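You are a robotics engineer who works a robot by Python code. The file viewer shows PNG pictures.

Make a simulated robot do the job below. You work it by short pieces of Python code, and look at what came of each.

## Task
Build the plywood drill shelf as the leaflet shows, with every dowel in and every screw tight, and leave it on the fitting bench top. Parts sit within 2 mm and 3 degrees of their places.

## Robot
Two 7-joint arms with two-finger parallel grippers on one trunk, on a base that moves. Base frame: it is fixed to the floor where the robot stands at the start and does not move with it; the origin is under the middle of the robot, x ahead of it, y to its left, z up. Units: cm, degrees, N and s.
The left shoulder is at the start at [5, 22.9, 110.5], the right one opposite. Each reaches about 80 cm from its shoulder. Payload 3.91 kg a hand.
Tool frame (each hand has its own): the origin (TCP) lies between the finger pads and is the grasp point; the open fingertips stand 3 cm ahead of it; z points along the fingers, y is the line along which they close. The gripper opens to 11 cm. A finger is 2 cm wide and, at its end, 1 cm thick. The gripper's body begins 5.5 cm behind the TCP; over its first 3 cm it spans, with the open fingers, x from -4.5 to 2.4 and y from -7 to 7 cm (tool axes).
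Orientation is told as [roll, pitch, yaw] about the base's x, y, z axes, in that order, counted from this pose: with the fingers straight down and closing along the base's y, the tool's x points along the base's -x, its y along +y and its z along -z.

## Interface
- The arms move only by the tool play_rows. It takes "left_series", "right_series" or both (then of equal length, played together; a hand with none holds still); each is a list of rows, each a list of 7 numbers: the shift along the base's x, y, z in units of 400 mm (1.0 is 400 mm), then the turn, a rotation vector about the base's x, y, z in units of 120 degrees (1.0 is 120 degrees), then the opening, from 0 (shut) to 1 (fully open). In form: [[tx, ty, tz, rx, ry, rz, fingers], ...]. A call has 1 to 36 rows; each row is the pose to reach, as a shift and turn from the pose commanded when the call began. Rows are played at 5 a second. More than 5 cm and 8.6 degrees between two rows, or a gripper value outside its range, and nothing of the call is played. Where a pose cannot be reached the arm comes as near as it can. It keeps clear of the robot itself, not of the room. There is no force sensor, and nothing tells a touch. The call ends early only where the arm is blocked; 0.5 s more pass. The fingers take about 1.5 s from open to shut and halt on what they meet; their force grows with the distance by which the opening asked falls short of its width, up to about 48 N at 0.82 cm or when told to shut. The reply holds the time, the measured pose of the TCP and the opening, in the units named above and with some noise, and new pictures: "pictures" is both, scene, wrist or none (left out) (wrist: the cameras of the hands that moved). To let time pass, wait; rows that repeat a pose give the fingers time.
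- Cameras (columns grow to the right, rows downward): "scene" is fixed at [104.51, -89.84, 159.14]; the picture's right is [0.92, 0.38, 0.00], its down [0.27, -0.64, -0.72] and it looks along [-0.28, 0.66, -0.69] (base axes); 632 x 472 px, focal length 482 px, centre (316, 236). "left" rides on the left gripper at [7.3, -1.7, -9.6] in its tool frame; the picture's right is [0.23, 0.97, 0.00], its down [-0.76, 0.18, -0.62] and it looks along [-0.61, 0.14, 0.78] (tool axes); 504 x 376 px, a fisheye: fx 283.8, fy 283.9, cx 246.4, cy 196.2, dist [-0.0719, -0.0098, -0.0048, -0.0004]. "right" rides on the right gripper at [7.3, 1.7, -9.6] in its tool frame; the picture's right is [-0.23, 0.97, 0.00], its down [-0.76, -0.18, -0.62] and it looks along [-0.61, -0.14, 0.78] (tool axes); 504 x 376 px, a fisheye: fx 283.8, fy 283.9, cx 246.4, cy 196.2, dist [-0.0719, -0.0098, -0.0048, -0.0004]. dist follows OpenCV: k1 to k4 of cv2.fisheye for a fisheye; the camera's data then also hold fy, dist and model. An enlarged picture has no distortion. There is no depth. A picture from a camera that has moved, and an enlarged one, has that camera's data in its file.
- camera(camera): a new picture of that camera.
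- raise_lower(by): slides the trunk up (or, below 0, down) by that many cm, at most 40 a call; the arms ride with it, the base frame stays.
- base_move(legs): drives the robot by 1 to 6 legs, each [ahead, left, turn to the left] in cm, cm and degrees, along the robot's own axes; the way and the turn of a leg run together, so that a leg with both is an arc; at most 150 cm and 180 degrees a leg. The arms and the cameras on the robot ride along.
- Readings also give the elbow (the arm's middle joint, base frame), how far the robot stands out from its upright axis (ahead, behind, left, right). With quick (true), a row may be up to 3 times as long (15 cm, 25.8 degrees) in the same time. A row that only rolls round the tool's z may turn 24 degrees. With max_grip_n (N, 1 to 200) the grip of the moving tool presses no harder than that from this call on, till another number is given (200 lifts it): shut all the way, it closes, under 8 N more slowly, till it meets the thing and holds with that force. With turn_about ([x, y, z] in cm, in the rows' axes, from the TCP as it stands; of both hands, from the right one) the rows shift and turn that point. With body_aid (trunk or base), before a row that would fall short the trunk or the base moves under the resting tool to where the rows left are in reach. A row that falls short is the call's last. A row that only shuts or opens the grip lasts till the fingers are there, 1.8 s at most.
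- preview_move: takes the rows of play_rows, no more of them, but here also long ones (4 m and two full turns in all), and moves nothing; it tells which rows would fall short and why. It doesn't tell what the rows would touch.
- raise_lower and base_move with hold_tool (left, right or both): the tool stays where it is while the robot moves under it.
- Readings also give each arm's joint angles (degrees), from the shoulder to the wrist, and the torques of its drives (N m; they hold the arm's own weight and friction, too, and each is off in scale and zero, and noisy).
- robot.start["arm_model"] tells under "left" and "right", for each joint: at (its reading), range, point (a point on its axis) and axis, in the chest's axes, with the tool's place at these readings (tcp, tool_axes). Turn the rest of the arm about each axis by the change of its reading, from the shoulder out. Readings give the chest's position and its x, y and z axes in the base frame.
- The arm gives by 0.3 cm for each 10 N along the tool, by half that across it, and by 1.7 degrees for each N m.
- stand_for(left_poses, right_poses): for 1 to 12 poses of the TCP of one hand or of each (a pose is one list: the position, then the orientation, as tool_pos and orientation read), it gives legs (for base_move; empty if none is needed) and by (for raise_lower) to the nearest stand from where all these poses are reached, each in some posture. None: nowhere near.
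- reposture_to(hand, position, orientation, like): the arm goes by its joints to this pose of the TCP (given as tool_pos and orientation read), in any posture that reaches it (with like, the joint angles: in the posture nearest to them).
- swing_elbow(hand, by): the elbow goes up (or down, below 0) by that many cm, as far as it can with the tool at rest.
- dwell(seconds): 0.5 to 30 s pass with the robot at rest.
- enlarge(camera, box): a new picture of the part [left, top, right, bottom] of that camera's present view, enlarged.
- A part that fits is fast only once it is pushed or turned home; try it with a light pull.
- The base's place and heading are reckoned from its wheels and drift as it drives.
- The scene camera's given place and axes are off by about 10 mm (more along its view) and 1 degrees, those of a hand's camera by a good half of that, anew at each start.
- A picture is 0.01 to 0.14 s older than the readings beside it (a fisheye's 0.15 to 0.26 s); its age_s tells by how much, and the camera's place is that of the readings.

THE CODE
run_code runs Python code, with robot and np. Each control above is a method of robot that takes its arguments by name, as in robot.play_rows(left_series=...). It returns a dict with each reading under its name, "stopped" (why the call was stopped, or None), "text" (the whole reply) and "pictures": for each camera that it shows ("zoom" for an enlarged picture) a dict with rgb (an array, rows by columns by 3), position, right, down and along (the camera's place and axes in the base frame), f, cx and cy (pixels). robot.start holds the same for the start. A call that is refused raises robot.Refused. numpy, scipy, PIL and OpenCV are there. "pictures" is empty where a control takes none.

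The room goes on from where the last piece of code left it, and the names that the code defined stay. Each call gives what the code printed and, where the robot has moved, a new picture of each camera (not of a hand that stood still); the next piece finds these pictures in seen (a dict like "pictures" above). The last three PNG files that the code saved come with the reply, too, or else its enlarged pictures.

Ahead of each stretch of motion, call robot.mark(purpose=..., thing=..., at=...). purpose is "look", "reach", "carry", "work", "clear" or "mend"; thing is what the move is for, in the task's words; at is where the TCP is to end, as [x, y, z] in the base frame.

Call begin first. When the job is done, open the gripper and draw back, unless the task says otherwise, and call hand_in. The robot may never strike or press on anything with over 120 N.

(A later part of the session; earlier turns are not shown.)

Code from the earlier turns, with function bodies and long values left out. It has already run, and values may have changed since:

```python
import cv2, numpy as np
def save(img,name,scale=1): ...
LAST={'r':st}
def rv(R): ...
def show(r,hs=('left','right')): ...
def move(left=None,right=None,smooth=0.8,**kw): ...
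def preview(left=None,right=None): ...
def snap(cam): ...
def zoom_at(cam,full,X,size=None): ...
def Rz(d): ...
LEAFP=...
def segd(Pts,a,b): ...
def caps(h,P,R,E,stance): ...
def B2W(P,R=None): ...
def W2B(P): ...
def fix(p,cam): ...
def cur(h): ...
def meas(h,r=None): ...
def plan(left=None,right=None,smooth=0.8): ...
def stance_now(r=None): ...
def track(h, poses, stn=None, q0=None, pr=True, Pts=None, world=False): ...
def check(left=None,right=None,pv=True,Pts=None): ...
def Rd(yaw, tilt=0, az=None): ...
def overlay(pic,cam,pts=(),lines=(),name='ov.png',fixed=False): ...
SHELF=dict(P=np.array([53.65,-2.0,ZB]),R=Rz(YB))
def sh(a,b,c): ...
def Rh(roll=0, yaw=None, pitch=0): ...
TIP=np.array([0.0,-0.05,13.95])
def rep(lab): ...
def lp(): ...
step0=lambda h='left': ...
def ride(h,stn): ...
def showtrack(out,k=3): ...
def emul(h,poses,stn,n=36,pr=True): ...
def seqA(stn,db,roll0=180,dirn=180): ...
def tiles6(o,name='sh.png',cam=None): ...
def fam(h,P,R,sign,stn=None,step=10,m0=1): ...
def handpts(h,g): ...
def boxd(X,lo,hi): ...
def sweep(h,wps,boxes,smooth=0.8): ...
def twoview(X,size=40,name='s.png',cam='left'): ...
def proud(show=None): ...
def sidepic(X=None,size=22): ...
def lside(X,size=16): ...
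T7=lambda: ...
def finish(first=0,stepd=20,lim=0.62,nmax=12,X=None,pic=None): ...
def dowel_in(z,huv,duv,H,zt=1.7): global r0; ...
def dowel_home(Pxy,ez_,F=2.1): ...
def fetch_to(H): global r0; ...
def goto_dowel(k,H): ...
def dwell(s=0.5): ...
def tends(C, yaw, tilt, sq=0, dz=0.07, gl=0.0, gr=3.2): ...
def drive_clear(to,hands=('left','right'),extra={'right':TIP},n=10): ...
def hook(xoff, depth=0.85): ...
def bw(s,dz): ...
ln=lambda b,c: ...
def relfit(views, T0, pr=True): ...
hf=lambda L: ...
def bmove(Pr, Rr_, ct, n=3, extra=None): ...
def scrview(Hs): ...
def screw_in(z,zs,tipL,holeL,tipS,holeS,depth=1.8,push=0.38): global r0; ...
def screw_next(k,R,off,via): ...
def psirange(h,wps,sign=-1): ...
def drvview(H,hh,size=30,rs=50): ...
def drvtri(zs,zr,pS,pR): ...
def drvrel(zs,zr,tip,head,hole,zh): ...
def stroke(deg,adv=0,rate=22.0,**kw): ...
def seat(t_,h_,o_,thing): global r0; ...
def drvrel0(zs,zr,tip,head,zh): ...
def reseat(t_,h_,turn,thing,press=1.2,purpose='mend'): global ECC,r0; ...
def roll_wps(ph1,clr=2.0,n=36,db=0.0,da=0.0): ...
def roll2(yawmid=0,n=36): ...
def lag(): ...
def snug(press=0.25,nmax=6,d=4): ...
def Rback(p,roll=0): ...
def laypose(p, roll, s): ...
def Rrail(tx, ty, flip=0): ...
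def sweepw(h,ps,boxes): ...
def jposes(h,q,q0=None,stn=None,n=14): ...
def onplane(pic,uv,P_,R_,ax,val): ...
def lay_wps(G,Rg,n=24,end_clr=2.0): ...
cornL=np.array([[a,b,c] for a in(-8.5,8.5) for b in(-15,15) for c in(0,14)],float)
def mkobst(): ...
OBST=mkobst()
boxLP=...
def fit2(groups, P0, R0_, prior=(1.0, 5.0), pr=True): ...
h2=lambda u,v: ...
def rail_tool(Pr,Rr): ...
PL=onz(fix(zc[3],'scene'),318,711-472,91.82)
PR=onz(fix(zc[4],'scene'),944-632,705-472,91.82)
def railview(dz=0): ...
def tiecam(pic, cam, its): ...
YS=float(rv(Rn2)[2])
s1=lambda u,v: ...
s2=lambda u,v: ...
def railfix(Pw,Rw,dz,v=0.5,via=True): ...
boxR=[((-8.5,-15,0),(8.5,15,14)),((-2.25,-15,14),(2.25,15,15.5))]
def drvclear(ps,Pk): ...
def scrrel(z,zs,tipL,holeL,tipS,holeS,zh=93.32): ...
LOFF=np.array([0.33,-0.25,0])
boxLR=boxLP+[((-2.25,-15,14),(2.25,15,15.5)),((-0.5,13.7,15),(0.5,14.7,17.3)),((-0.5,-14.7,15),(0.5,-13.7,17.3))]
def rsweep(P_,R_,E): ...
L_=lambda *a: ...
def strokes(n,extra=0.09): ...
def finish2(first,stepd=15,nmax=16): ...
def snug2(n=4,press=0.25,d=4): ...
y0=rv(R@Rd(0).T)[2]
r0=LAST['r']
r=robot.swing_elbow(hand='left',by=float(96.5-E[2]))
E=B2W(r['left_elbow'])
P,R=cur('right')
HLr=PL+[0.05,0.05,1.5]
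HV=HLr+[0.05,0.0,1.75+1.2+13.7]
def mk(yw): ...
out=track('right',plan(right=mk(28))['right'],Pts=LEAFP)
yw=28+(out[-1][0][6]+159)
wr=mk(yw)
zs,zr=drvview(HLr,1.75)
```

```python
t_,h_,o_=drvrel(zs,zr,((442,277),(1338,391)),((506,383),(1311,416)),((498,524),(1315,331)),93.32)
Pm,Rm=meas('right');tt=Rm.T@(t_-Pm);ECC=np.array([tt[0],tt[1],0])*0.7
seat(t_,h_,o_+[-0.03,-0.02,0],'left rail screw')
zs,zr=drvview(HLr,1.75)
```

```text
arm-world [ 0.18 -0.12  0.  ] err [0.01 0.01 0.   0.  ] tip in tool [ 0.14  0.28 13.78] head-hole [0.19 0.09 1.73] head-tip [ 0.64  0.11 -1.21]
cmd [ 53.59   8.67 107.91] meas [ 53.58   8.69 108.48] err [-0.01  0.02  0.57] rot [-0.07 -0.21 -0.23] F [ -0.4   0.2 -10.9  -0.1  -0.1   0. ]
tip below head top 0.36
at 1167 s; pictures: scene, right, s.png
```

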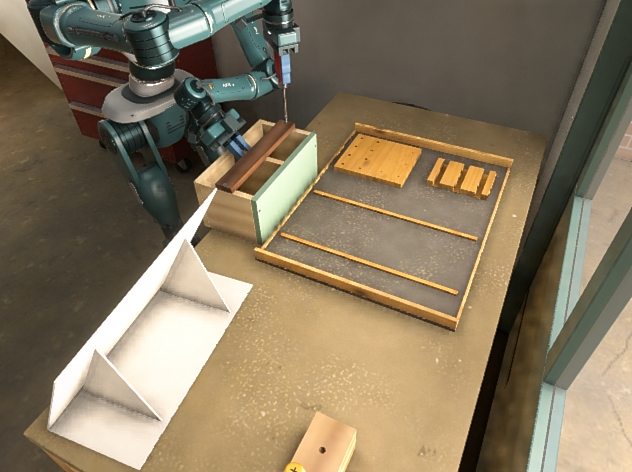

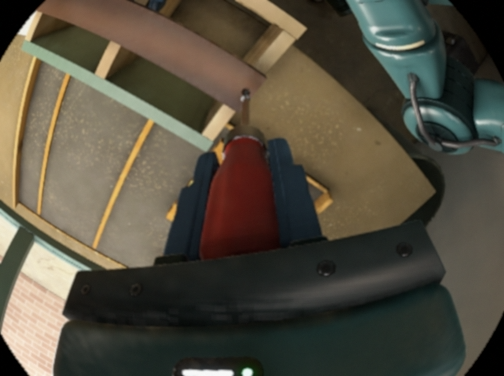

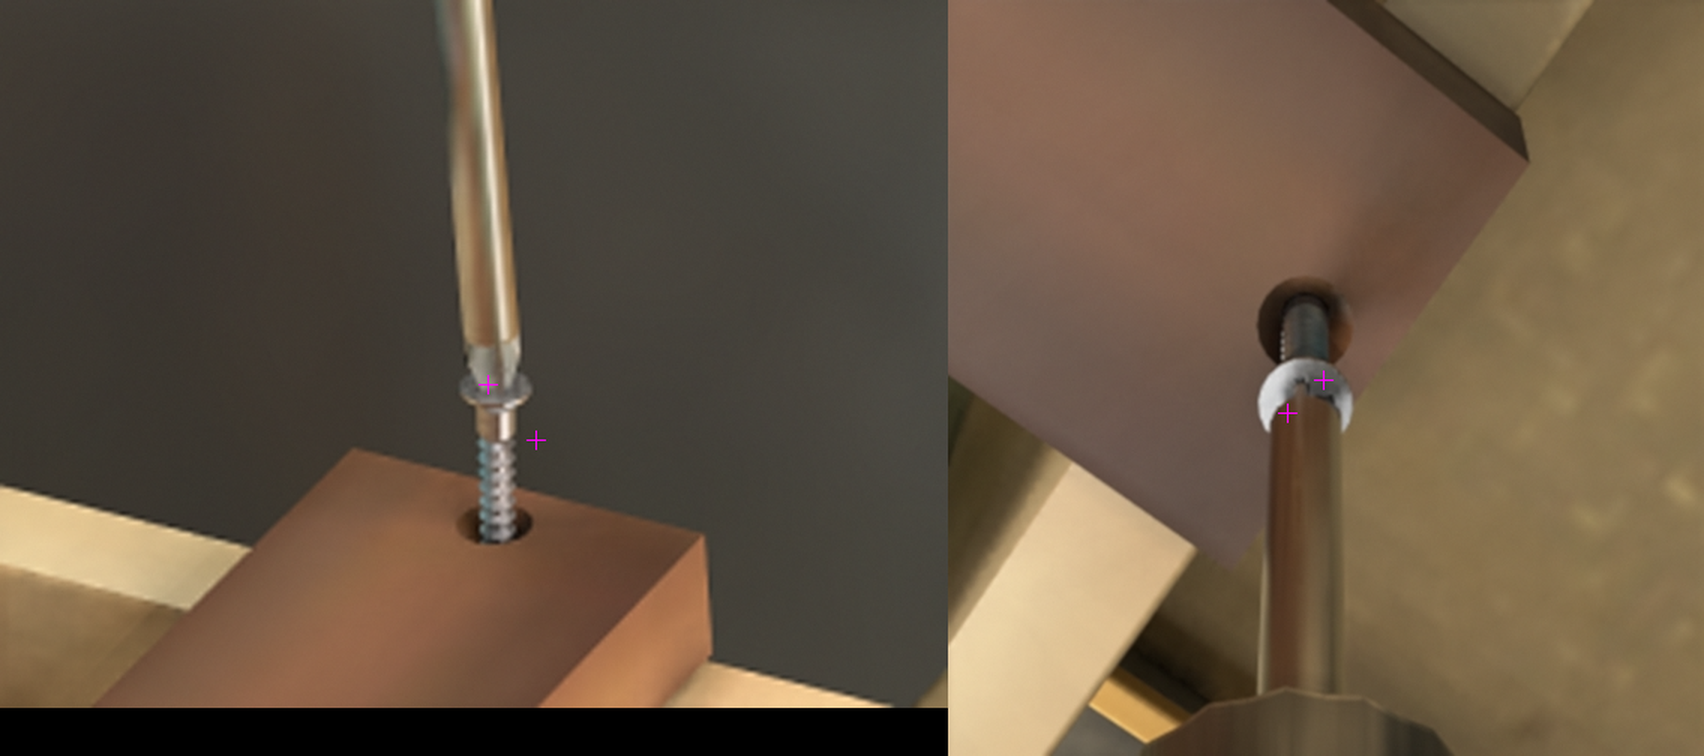

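```python
P,R=cur('right');move(right=[dict(P=P+[-0.1,-0.02,0],n=1)],quiet=True);rep('start')
for i in range(3):
    stroke(320,0.16+0.08,rate=23);rep('fwd')
    stroke(-320,0,rate=23)
rep('back');zs,zr=drvview(HLr,1.3)
```

```text
start t 1167.6 z 108.47 err [0.02 0.01 0.56] rot [ 0.07 -0.35 -0.33] J7 -158.2 T7 -0.05 w 2.67
fwd t 1171.0 z 108.26 err [-0.02 -0.18  0.59] rot [-0.41 -0.07  0.27] J7 160.0 T7 0.09 w 2.67
fwd t 1177.9 z 108.12 err [-0.06 -0.16  0.69] rot [-0.48  0.24  0.37] J7 159.8 T7 0.1 w 2.67
fwd t 1184.9 z 107.94 err [-0.08 -0.25  0.75] rot [-0.38  0.23  0.37] J7 160.2 T7 0.12 w 2.67
back t 1188.2 z 107.81 err [-0.06 -0.19  0.62] rot [-0.07  0.07  0.07] J7 -158.5 T7 -0.13 w 2.67
at 1188 s; pictures: scene, right, s.png
```

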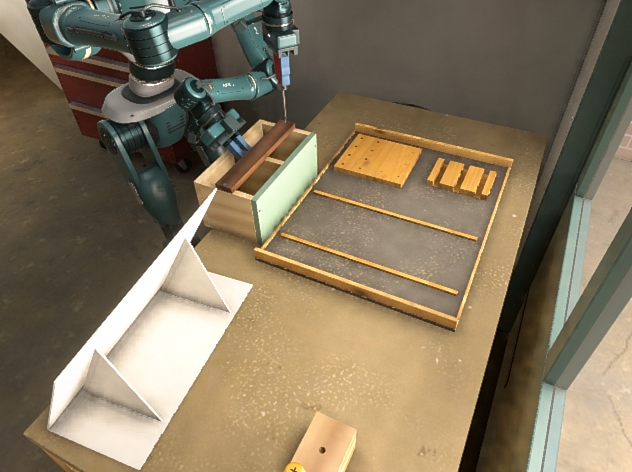

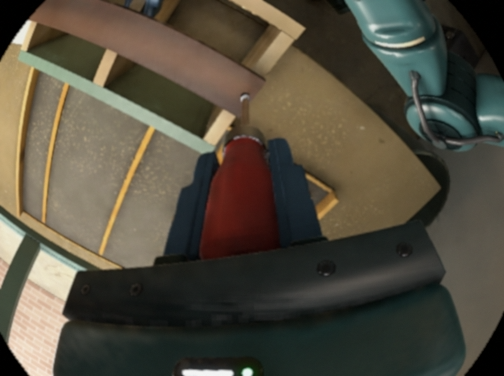

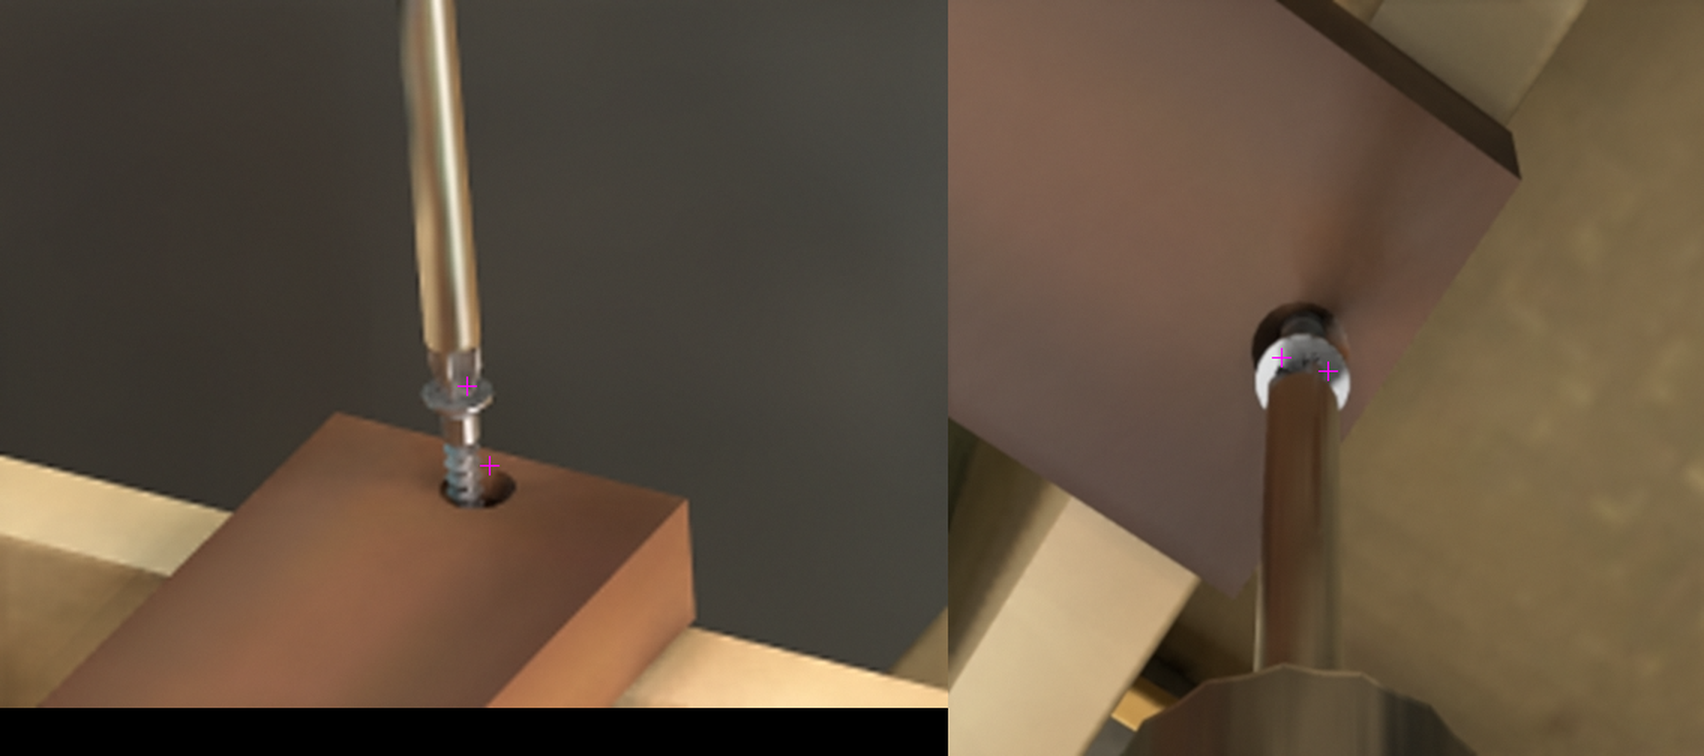

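```python
import inspect
print(cur('right')); print(meas('right'))
```

```text
(array([ 53.49,   8.65, 107.19]), array([[-0.7 , -0.71,  0.  ],
       [-0.71,  0.7 ,  0.  ],
       [ 0.  ,  0.  , -1.  ]]))
(array([ 53.43,   8.45, 107.81]), array([[-0.7 , -0.71, -0.  ],
       [-0.71,  0.7 , -0.  ],
       [ 0.  , -0.  , -1.  ]]))
at 1188 s; pictures: none, as the robot has not moved
```

```python
robot.mark(purpose='work',thing='left rail screw',at=[53.4,8.5,106.9])
strokes(6,extra=0.16)
dwell()
zs,zr=drvview(HLr,0.2,size=22,rs=36)
```

```text
fwd t 1191.6 z 107.83 err [ 0.02 -0.15  0.96] rot [-0.38  0.23  0.47] J7 159.9 T7 0.18 w 2.67
fwd t 1198.4 z 107.61 err [-0.17 -0.14  1.06] rot [-0.61 -0.06  0.47] J7 160.1 T7 0.19 w 2.67
fwd t 1205.2 z 107.55 err [-0.18 -0.1   1.32] rot [-0.6   0.04  0.47] J7 160.3 T7 0.27 w 2.67
fwd t 1211.9 z 107.4 err [-0.1  -0.06  1.49] rot [-0.41 -0.07  0.67] J7 160.3 T7 0.3 w 2.67
fwd t 1218.9 z 107.24 err [-0.09 -0.19  1.65] rot [-0.6   0.04  0.57] J7 160.5 T7 0.33 w 2.67
fwd t 1225.6 z 107.01 err [-0.07 -0.19  1.74] rot [-0.71 -0.15  0.97] J7 160.3 T7 0.26 w 2.67
end t 1229.1 z 107.11 err [-0.31 -0.08  1.84] rot [-0.21 -0.21  0.07] J7 -158.4 T7 -0.06 w 2.67
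at 1230 s; pictures: scene, right, s.png
```

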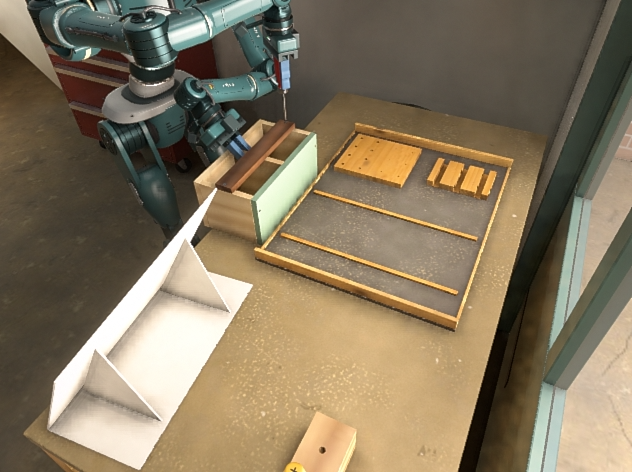

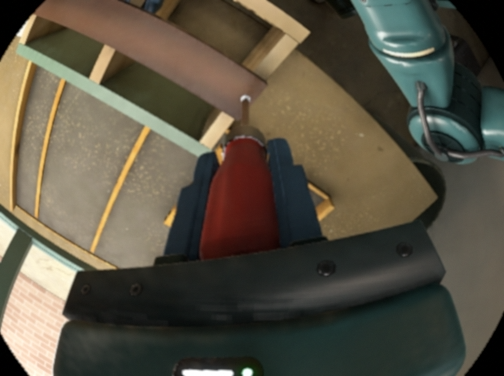

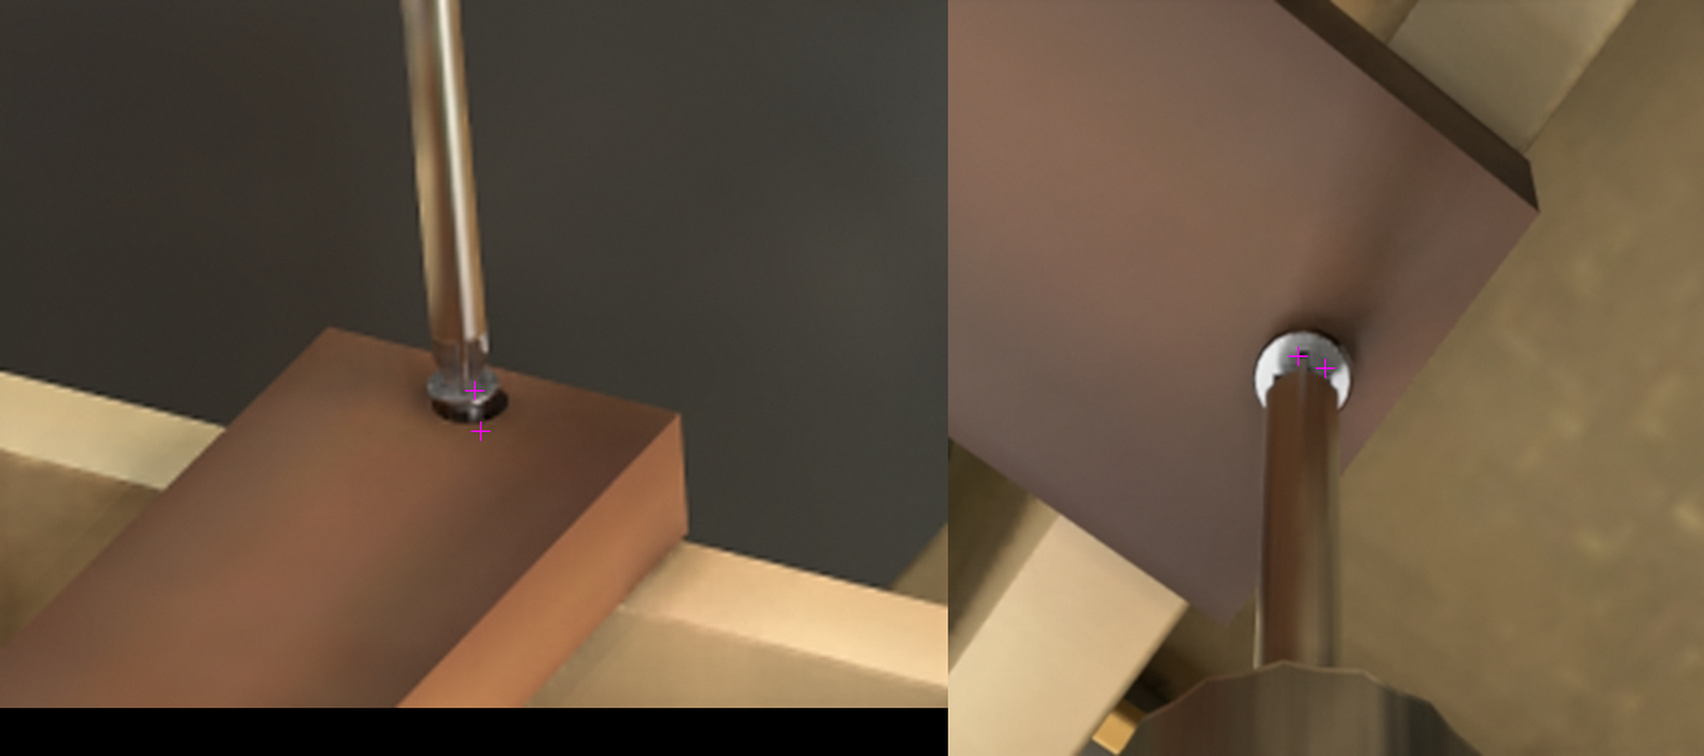

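```python
strokes(1,extra=-0.04)
dwell()
zs,zr=drvview(HLr,0.0,size=22,rs=36)
```

```text
fwd t 1233.1 z 106.88 err [-0.18 -0.09  1.73] rot [-0.61 -0.06  0.97] J7 160.2 T7 0.28 w 2.68
end t 1236.4 z 106.84 err [-0.12 -0.14  1.69] rot [-0.35 -0.36 -0.13] J7 -158.2 T7 -0.08 w 2.67
at 1237 s; pictures: scene, s.png
```

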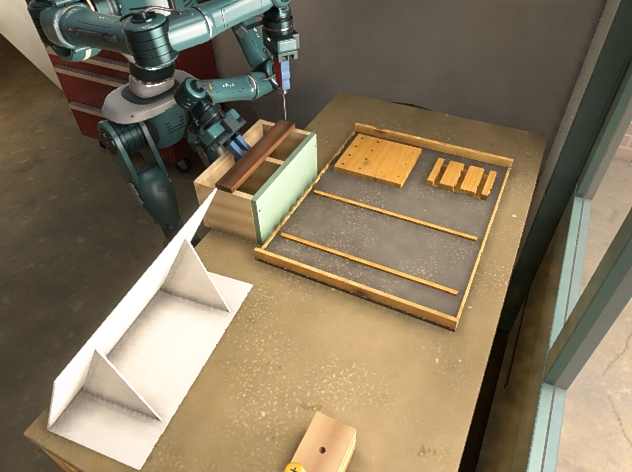

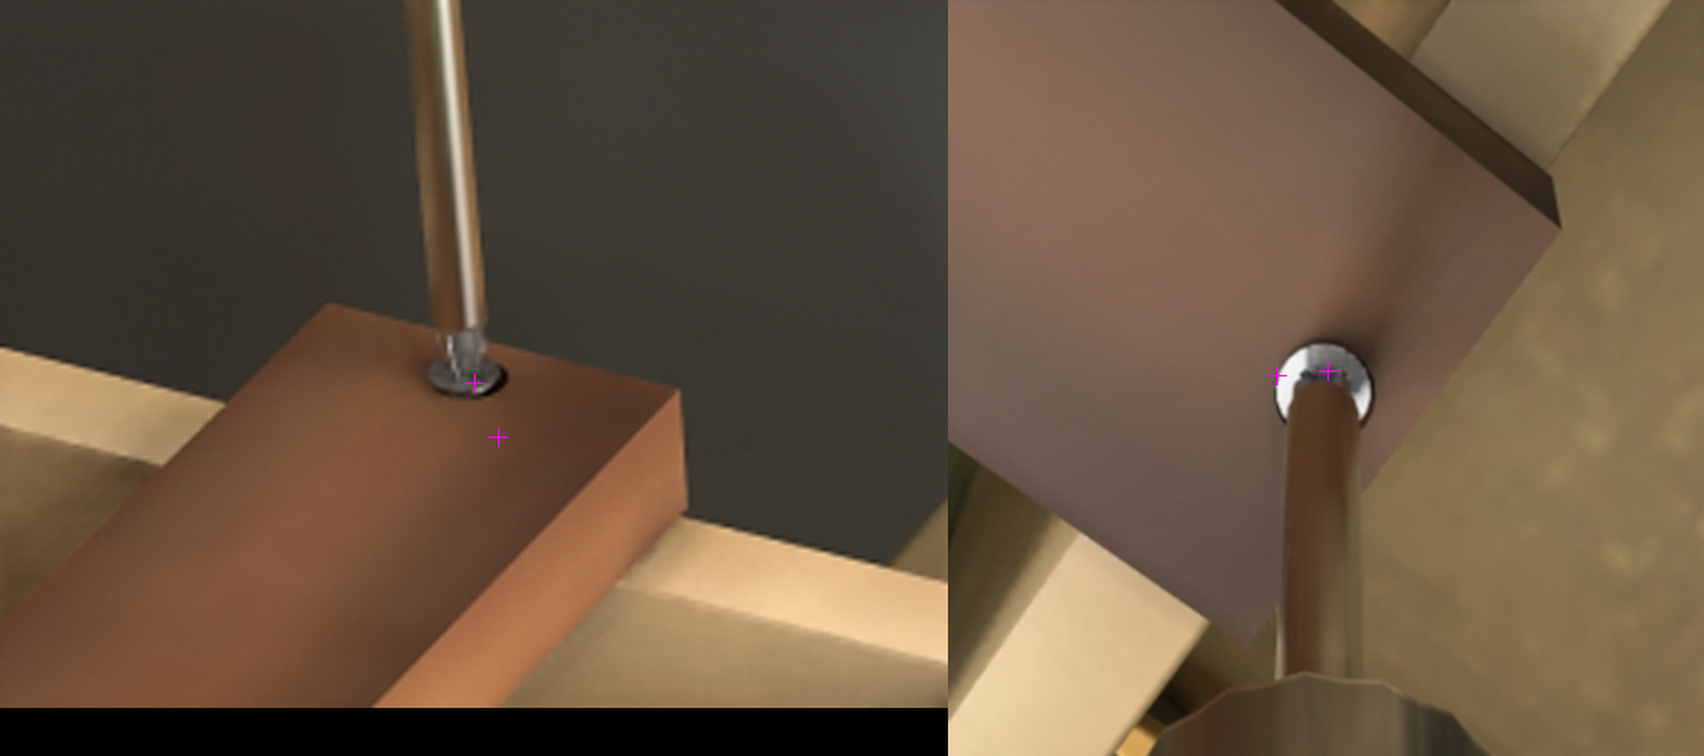

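```python
est=finish2(90);print(est)
```

```text
fwd t 1238.6 z 106.82 err [-0.1   0.09  1.72] rot [-0.34 -0.93  1.07] J7 -68.8 T7 0.41 w 2.67
step -53.8 0.32 1.2 106.81
step -38.6 0.39 1.3 106.91
step -23.6 0.35 1.3 106.9
step -8.2 0.43 0.8 106.83
step 6.8 0.43 0.8 106.82
step 21.6 0.42 1.2 106.8
step 36.8 0.3 0.9 106.72
step 51.5 0.44 0.9 106.71
step 66.7 0.38 0.9 106.7
step 81.8 0.41 0.8 106.83
step 96.3 0.43 0.9 106.78
step 111.0 0.4 1.2 106.77
step 126.1 0.47 1.0 106.71
step -8.2 0.45 0.8 106.81
step 6.4 0.42 1.3 106.81
step 21.2 0.61 1.6 106.64
0.5403803071810964
at 1256 s; pictures: scene, right
```

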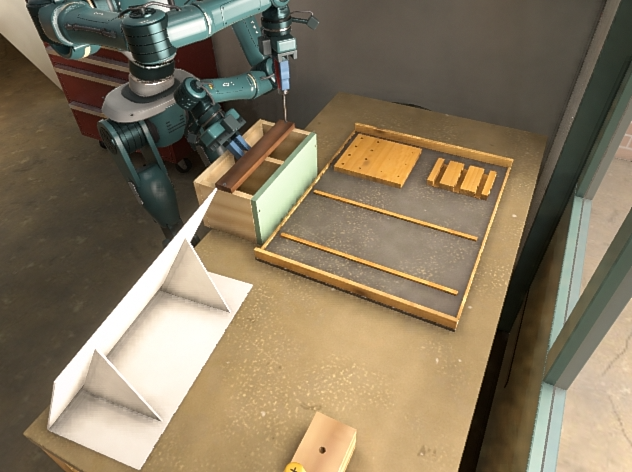

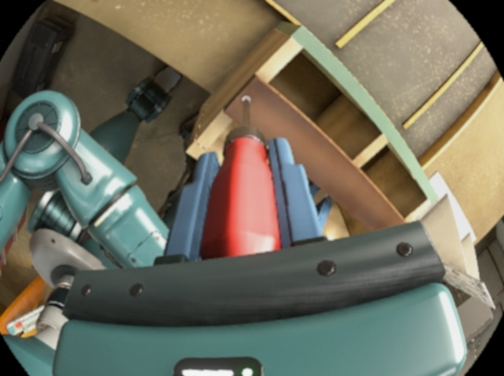

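```python
snug2(6,press=0.2)
```

```text
4 T7 0.67 0.59 lag 1.7 1.3 J7 25.4 z 106.81
8 T7 0.8 0.74 lag 1.6 1.5 J7 29.3 z 106.8
12 T7 0.73 0.78 lag 1.6 1.5 J7 33.2 z 106.8
16 T7 0.94 0.61 lag 2.0 1.7 J7 36.8 z 106.7
20 T7 0.94 0.95 lag 2.2 2.1 J7 40.5 z 106.7
24 T7 1.1 0.88 lag 2.4 2.2 J7 44.7 z 106.69
at 1267 s; pictures: scene, right
```

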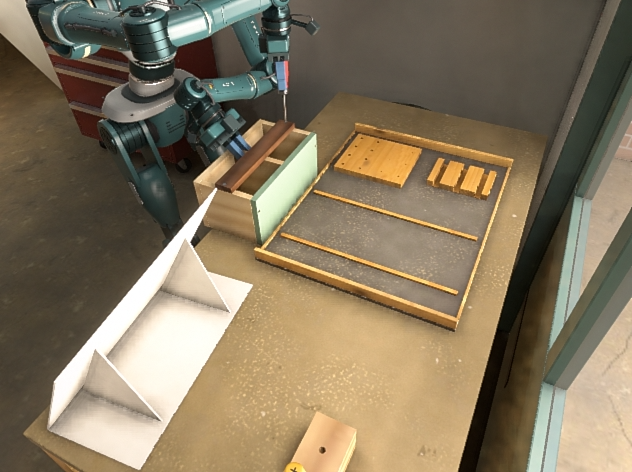

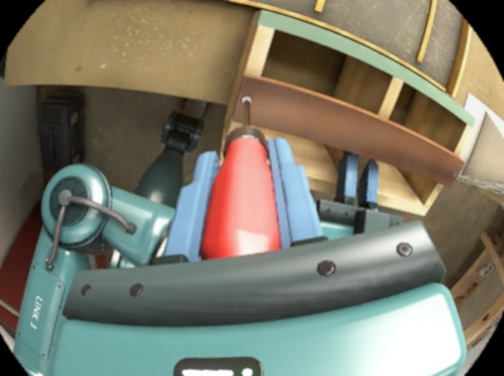

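```python
zs,zr=drvview(HLr,0.0,size=22,rs=36)
```

```text
at 1267 s; pictures: s.png
```

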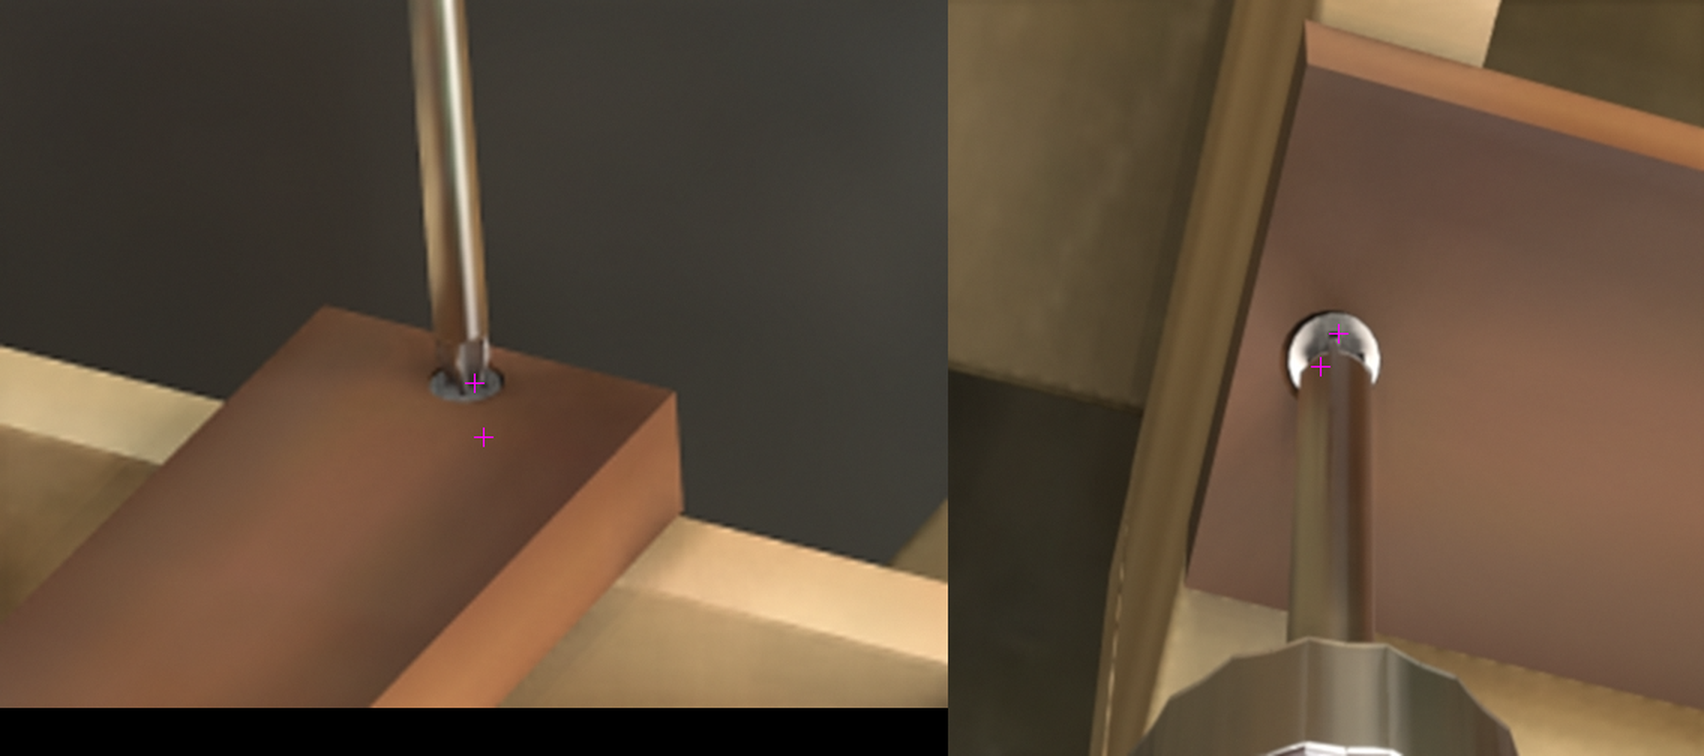

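View /workdir/runs/start0/leaf2.png

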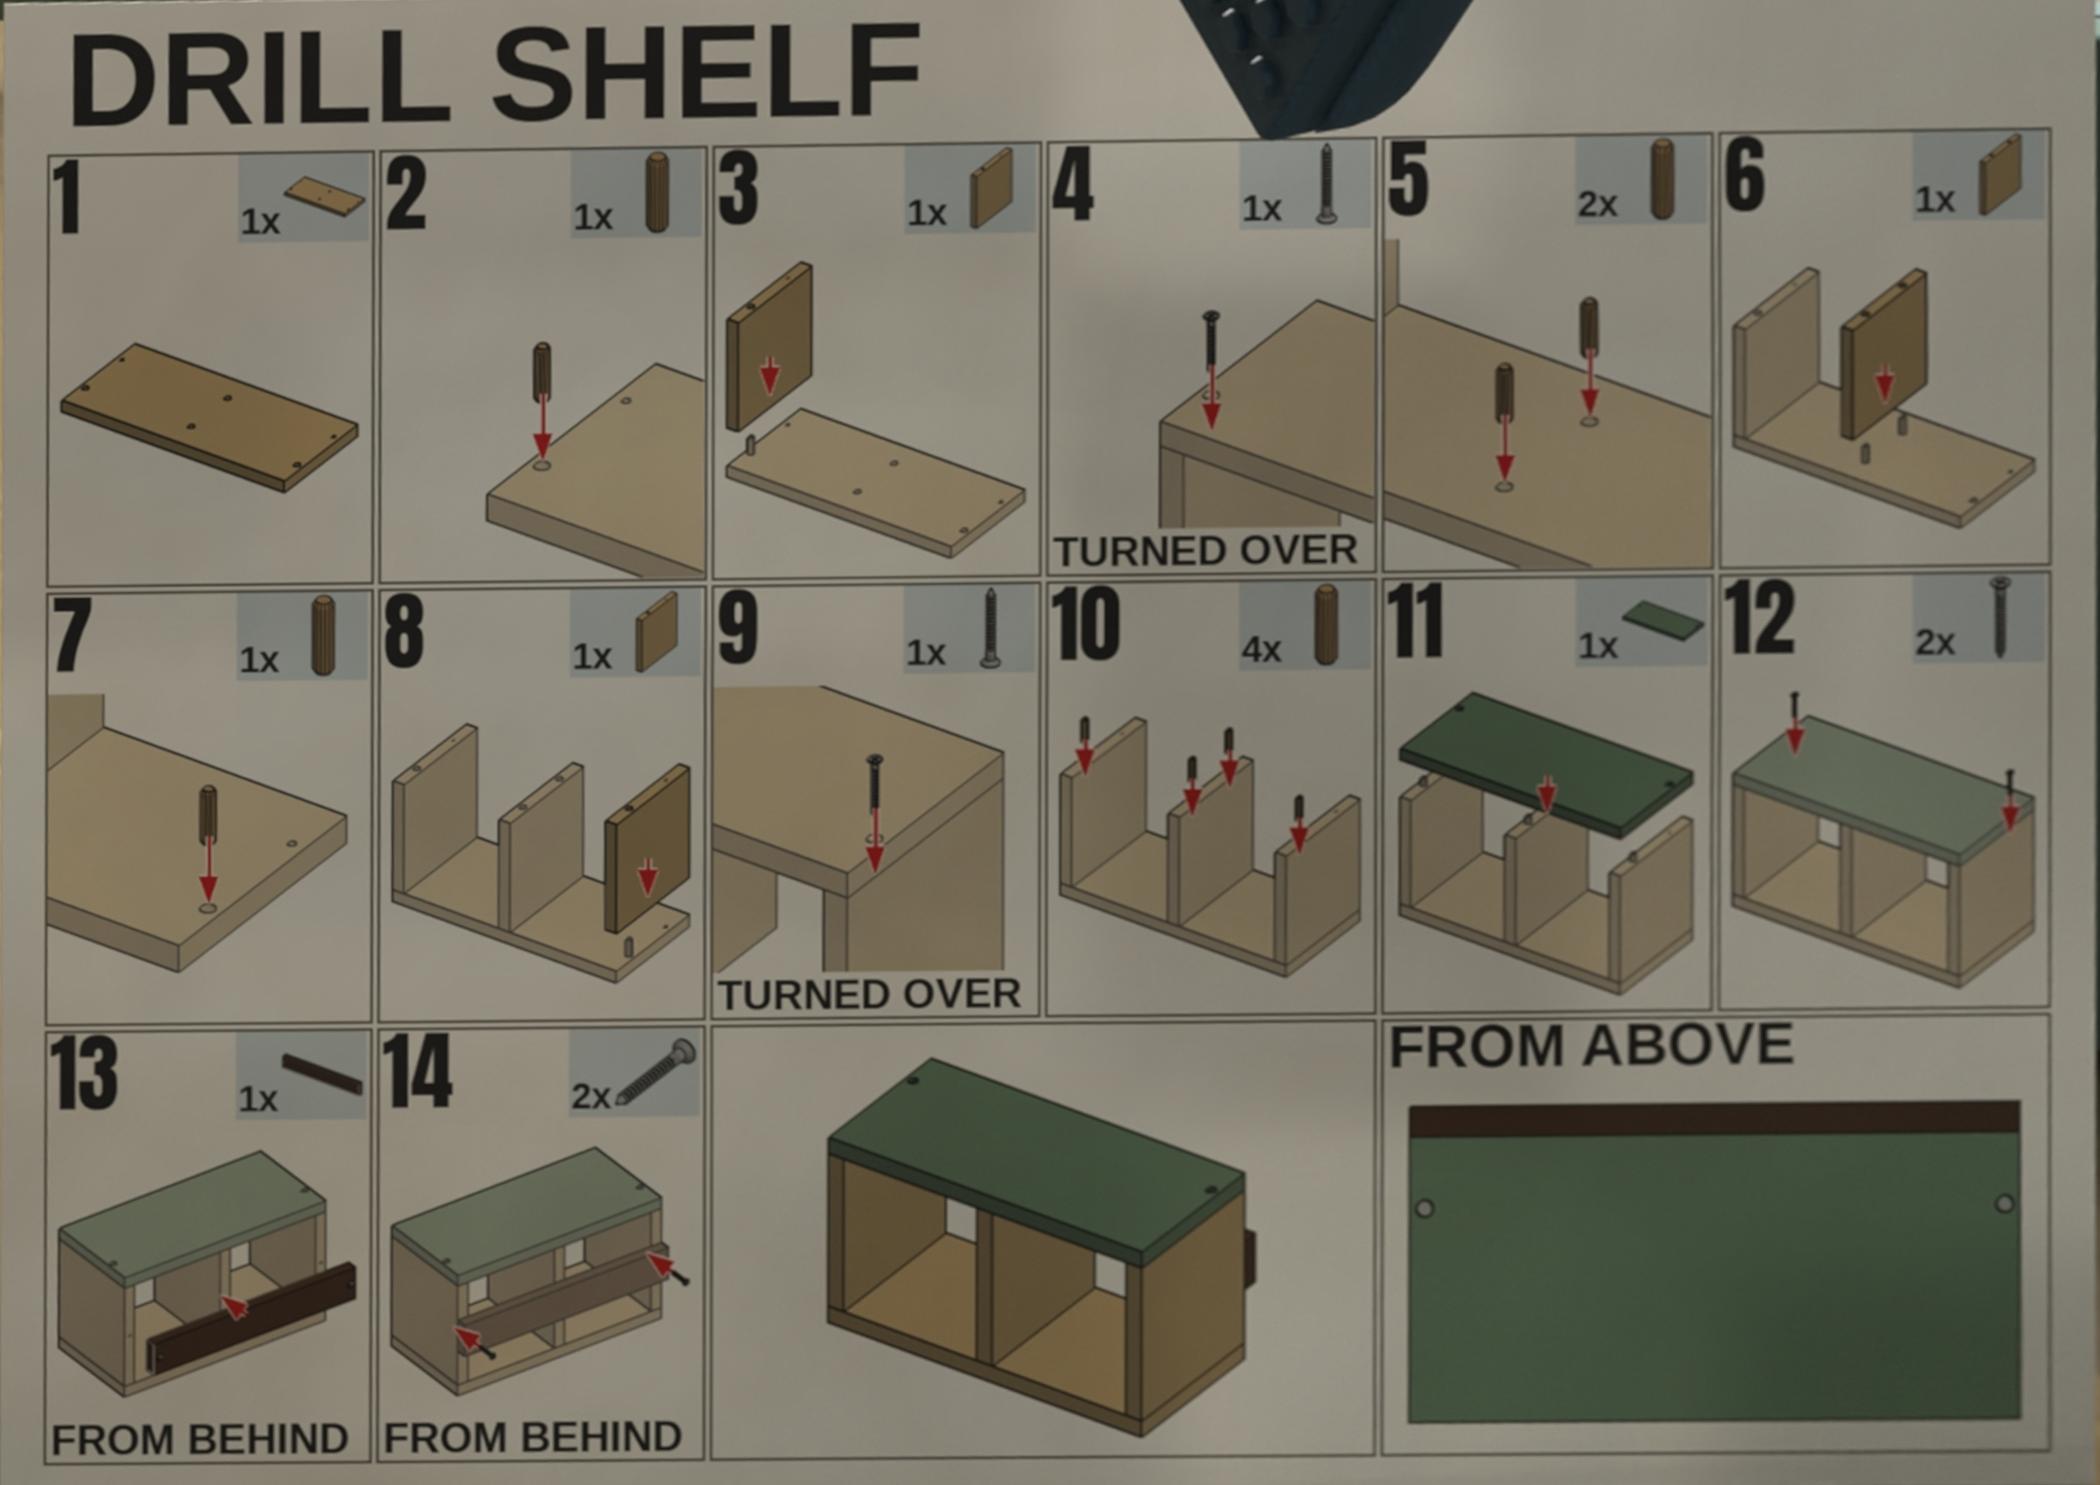

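```python
S=snap('scene');Sf=fix(S,'scene')
Pm,Rm=meas('left');print(Pm,Rm,LAST['r']['left_width'],LAST['r']['left_joint angles'])
z1=zoom_at('scene',Sf,Pm+Rm@[0,0,-3],80)
pts=[Pm+Rm@[x,-1.8,z] for x in(-1,1) for z in (3,0,-3,-5.5)]
a=overlay(z1,'scene',pts,name=None)
Pr,Rr=meas('right');z2=zoom_at('scene',Sf,Pr+Rr@[0,0,-3],80)
sg=-np.sign(Rr[1,1])
pts=[Pr+Rr@[x,2.3*sg,z] for x in(-1,1) for z in (3,0,-3,-5.5)]
b=overlay(z2,'scene',pts,name=None)
save(np.concatenate([a,b],1),'s.png',1.5)
```

```text
[48.41 -5.54 91.47] [[-0.71  0.07  0.71]
 [ 0.05  1.   -0.05]
 [-0.71  0.   -0.71]] 1.48 [35.4, 0.4, -75.8, 102.2, -11.2, -109.6, 83.8]
at 1267 s; pictures: s.png
```

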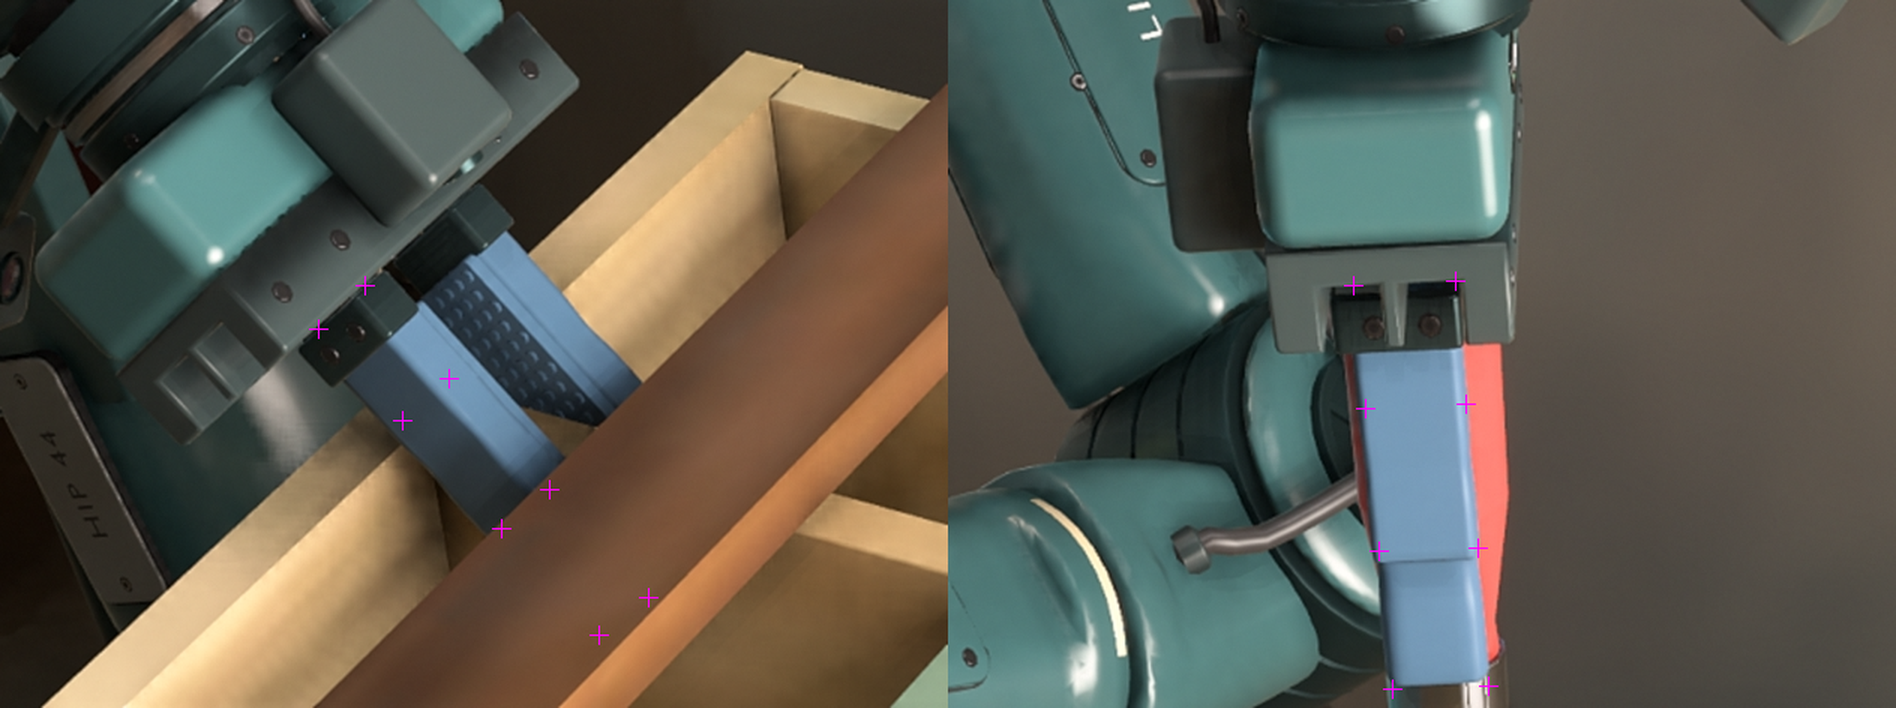

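```python
Pr,Rr=cur('right');print(Pr,Rr,LAST['r']['right_joint angles'])
print(Rd(0),Rd(10),Rh(180));print(SHELF,YS,LOFF if 'LOFF' in globals() else None,boxLP,boxLR,boxR,cornL)
yw=np.degrees(np.arctan2(-Rr[0,1],Rr[1,1]));print('yaw',yw)
```

```text
[ 53.11   8.86 104.79] [[ 0.93  0.37  0.  ]
 [ 0.37 -0.93  0.  ]
 [ 0.    0.   -1.  ]] [94.4, -3.4, -88.5, 83.3, -87.1, 92.1, 44.7]
[[-1.  0.  0.]
 [-0.  1.  0.]
 [ 0.  0. -1.]] [[-0.98 -0.17  0.  ]
 [-0.17  0.98  0.  ]
 [ 0.    0.   -1.  ]] [[-0.    0.06  1.  ]
 [-0.    1.   -0.06]
 [-1.   -0.    0.  ]]
{'P': array([52.16, -5.5 , 77.82]), 'R': array([[ 1.  ,  0.06,  0.  ],
       [-0.06,  1.  , -0.  ],
       [-0.  ,  0.  ,  1.  ]])} -3.6968883173577924 [ 0.33 -0.25  0.  ] [((-8.5, -15, 0), (-7, 15, 14)), ((7, -15, 0), (8.5, 15, 14)), ((-8.5, -15, 0), (8.5, -13.5, 14)), ((-8.5, 13.5, 0), (8.5, 15, 14)), ((-8.5, -0.75, 0), (8.5, 0.75, 14))] [((-8.5, -15, 0), (-7, 15, 14)), ((7, -15, 0), (8.5, 15, 14)), ((-8.5, -15, 0), (8.5, -13.5, 14)), ((-8.5, 13.5, 0), (8.5, 15, 14)), ((-8.5, -0.75, 0), (8.5, 0.75, 14)), ((-2.25, -15, 14), (2.25, 15, 15.5)), ((-0.5, 13.7, 15), (0.5, 14.7, 17.3)), ((-0.5, -14.7, 15), (0.5, -13.7, 17.3))] [((-8.5, -15, 0), (8.5, 15, 14)), ((-2.25, -15, 14), (2.25, 15, 15.5))] [[ -8.5 -15.    0. ]
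 [ -8.5 -15.   14. ]
 [ -8.5  15.    0. ]
 [ -8.5  15.   14. ]
 [  8.5 -15.    0. ]
 [  8.5 -15.   14. ]
 [  8.5  15.    0. ]
 [  8.5  15.   14. ]]
yaw -158.44532957947314
at 1267 s; pictures: none, as the robot has not moved
```

```python
stn=stance_now();print(stn)
Ptr=np.array([stn[0],stn[1],0])+Rz(stn[2])@np.array([45,-26,121.3]);print(Ptr)
Pr,Rr=cur('right')
wr=[dict(P=Pr+[0,0,4.5],v=2.0),dict(P=Pr+[0,-0.5,8],v=3.5),dict(P=[52,-4,120],R=Rd(-160),v=4.5),dict(P=Ptr,R=Rd(-163),v=4.5)]
ps=plan(right=wr);o=track('right',ps['right'],Pts=OBST);showtrack(o,2);preview(None,wr)
# clearance to left arm
PL_,RL_=meas('left');EL=B2W(LAST['r']['left_elbow']);cl=caps('left',PL_,RL_,EL,stn)
def capd(A,B):
    m=9e9
    for a,b,r in A:
        X=a+(b-a)*np.linspace(0,1,15)[:,None]
        for c,d,r2 in B: m=min(m,segd(X,c,d)-r-r2)
    return m
for a,(P_,R_,g_) in zip(o,ps['right']):
    P_,R_=B2W(P_,R_);cr=caps('right',P_,R_,a[1],stn)+[(P_,P_+R_@TIP,1.0)]
    print(round(capd(cr[1:],cl[1:]),1),end=' ')
```

```text
(np.float64(11.938678158410122), np.float64(11.253741656005083), np.float64(-18.67663023017261), np.float64(122.17999999999999))
[ 46.24 -27.79 121.3 ]
right n 13 min margin 4.9 min clear 10.5 max jump 7 end q [110.0, 51.0, -83.0, 95.0, -75.0, 110.0, 13.0] E [ 20.9 -39.9 129.5] psi 96.0
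[53.0, 9.0, 106.0] [94.0, -4.0, -89.0, 82.0, -86.0, 91.0, 46.0] [40.0, -18.0, 124.0] 88.0 10.5 1
[53.0, 9.0, 110.0] [98.0, -4.0, -86.0, 81.0, -83.0, 95.0, 45.0] [40.0, -18.0, 126.0] 88.0 15.0 2
[53.0, 4.0, 116.0] [102.0, 4.0, -82.0, 85.0, -78.0, 99.0, 43.0] [38.0, -22.0, 129.0] 88.0 20.2 5
[52.0, -4.0, 120.0] [104.0, 16.0, -78.0, 89.0, -76.0, 106.0, 38.0] [35.0, -28.0, 130.0] 92.0 24.2 6
[50.0, -13.0, 120.0] [103.0, 29.0, -75.0, 95.0, -76.0, 109.0, 32.0] [31.0, -33.0, 129.0] 96.0 25.1 7
[48.0, -21.0, 121.0] [106.0, 42.0, -79.0, 97.0, -75.0, 110.0, 22.0] [25.0, -38.0, 129.0] 96.0 20.5 6
[46.0, -28.0, 121.0] [110.0, 51.0, -83.0, 95.0, -75.0, 110.0, 13.0] [21.0, -40.0, 130.0] 96.0 19.0 3
[46.0, -28.0, 121.0] [110.0, 51.0, -83.0, 95.0, -75.0, 110.0, 13.0] [21.0, -40.0, 130.0] 96.0 19.0 3
every row is in reach
8.8 9.0 9.0 8.2 6.6 6.1 6.8 6.9 6.9 8.5 11.2 14.6 16.5
at 1267 s; pictures: scene
```

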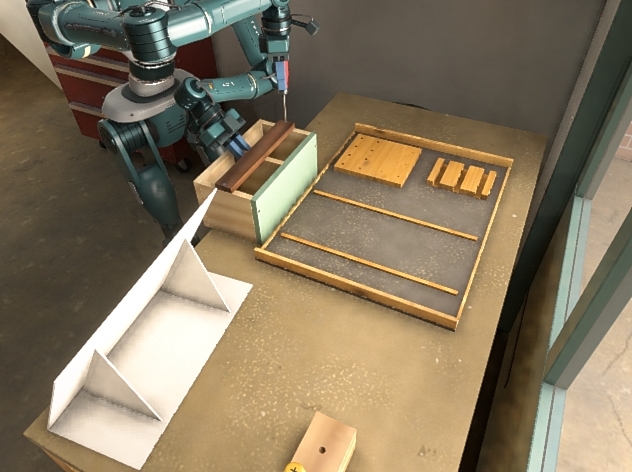

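```python
robot.mark(purpose='clear',thing='screwdriver from the left rail screw',at=[float(x) for x in W2B(Ptr)])
stroke(-2,0,rate=10)
Pr,Rr=cur('right')
wr=[dict(P=Pr+[0,0,4.5],v=2.0),dict(P=Pr+[0,-0.5,8],v=3.5),dict(P=[52,-4,120],R=Rd(-160),v=4.5),dict(P=Ptr,R=Rd(-163),v=4.5)]
move(right=wr);dwell()
PC=(PL+PR)/2;YP=YS
S=snap('scene');Sf=fix(S,'scene');ims=[]
for b in (14.25,-14.25):
    q=zoom_at('scene',Sf,sh(0,b,14.6),50);sg=np.sign(b)
    ims.append(q['rgb'])
save(np.concatenate(ims,1),'s.png',1.5)
F=snap('right');q=zoom_at('right',fix(F,'right'),sh(0,0,12),260);save(q['rgb'],'g.png',2)
```

```text
right [37.96, -30.83, 121.21] [0.2, 0.0, -168.2] w 2.67 err [-0.13 -0.21 -0.09] [-0.2  -0.04  0.32] q [115.9, 51.6, -91.9, 95.9, -71.7, 106.6, 10.9]
at 1271 s; pictures: scene, right, s.png, g.png
```

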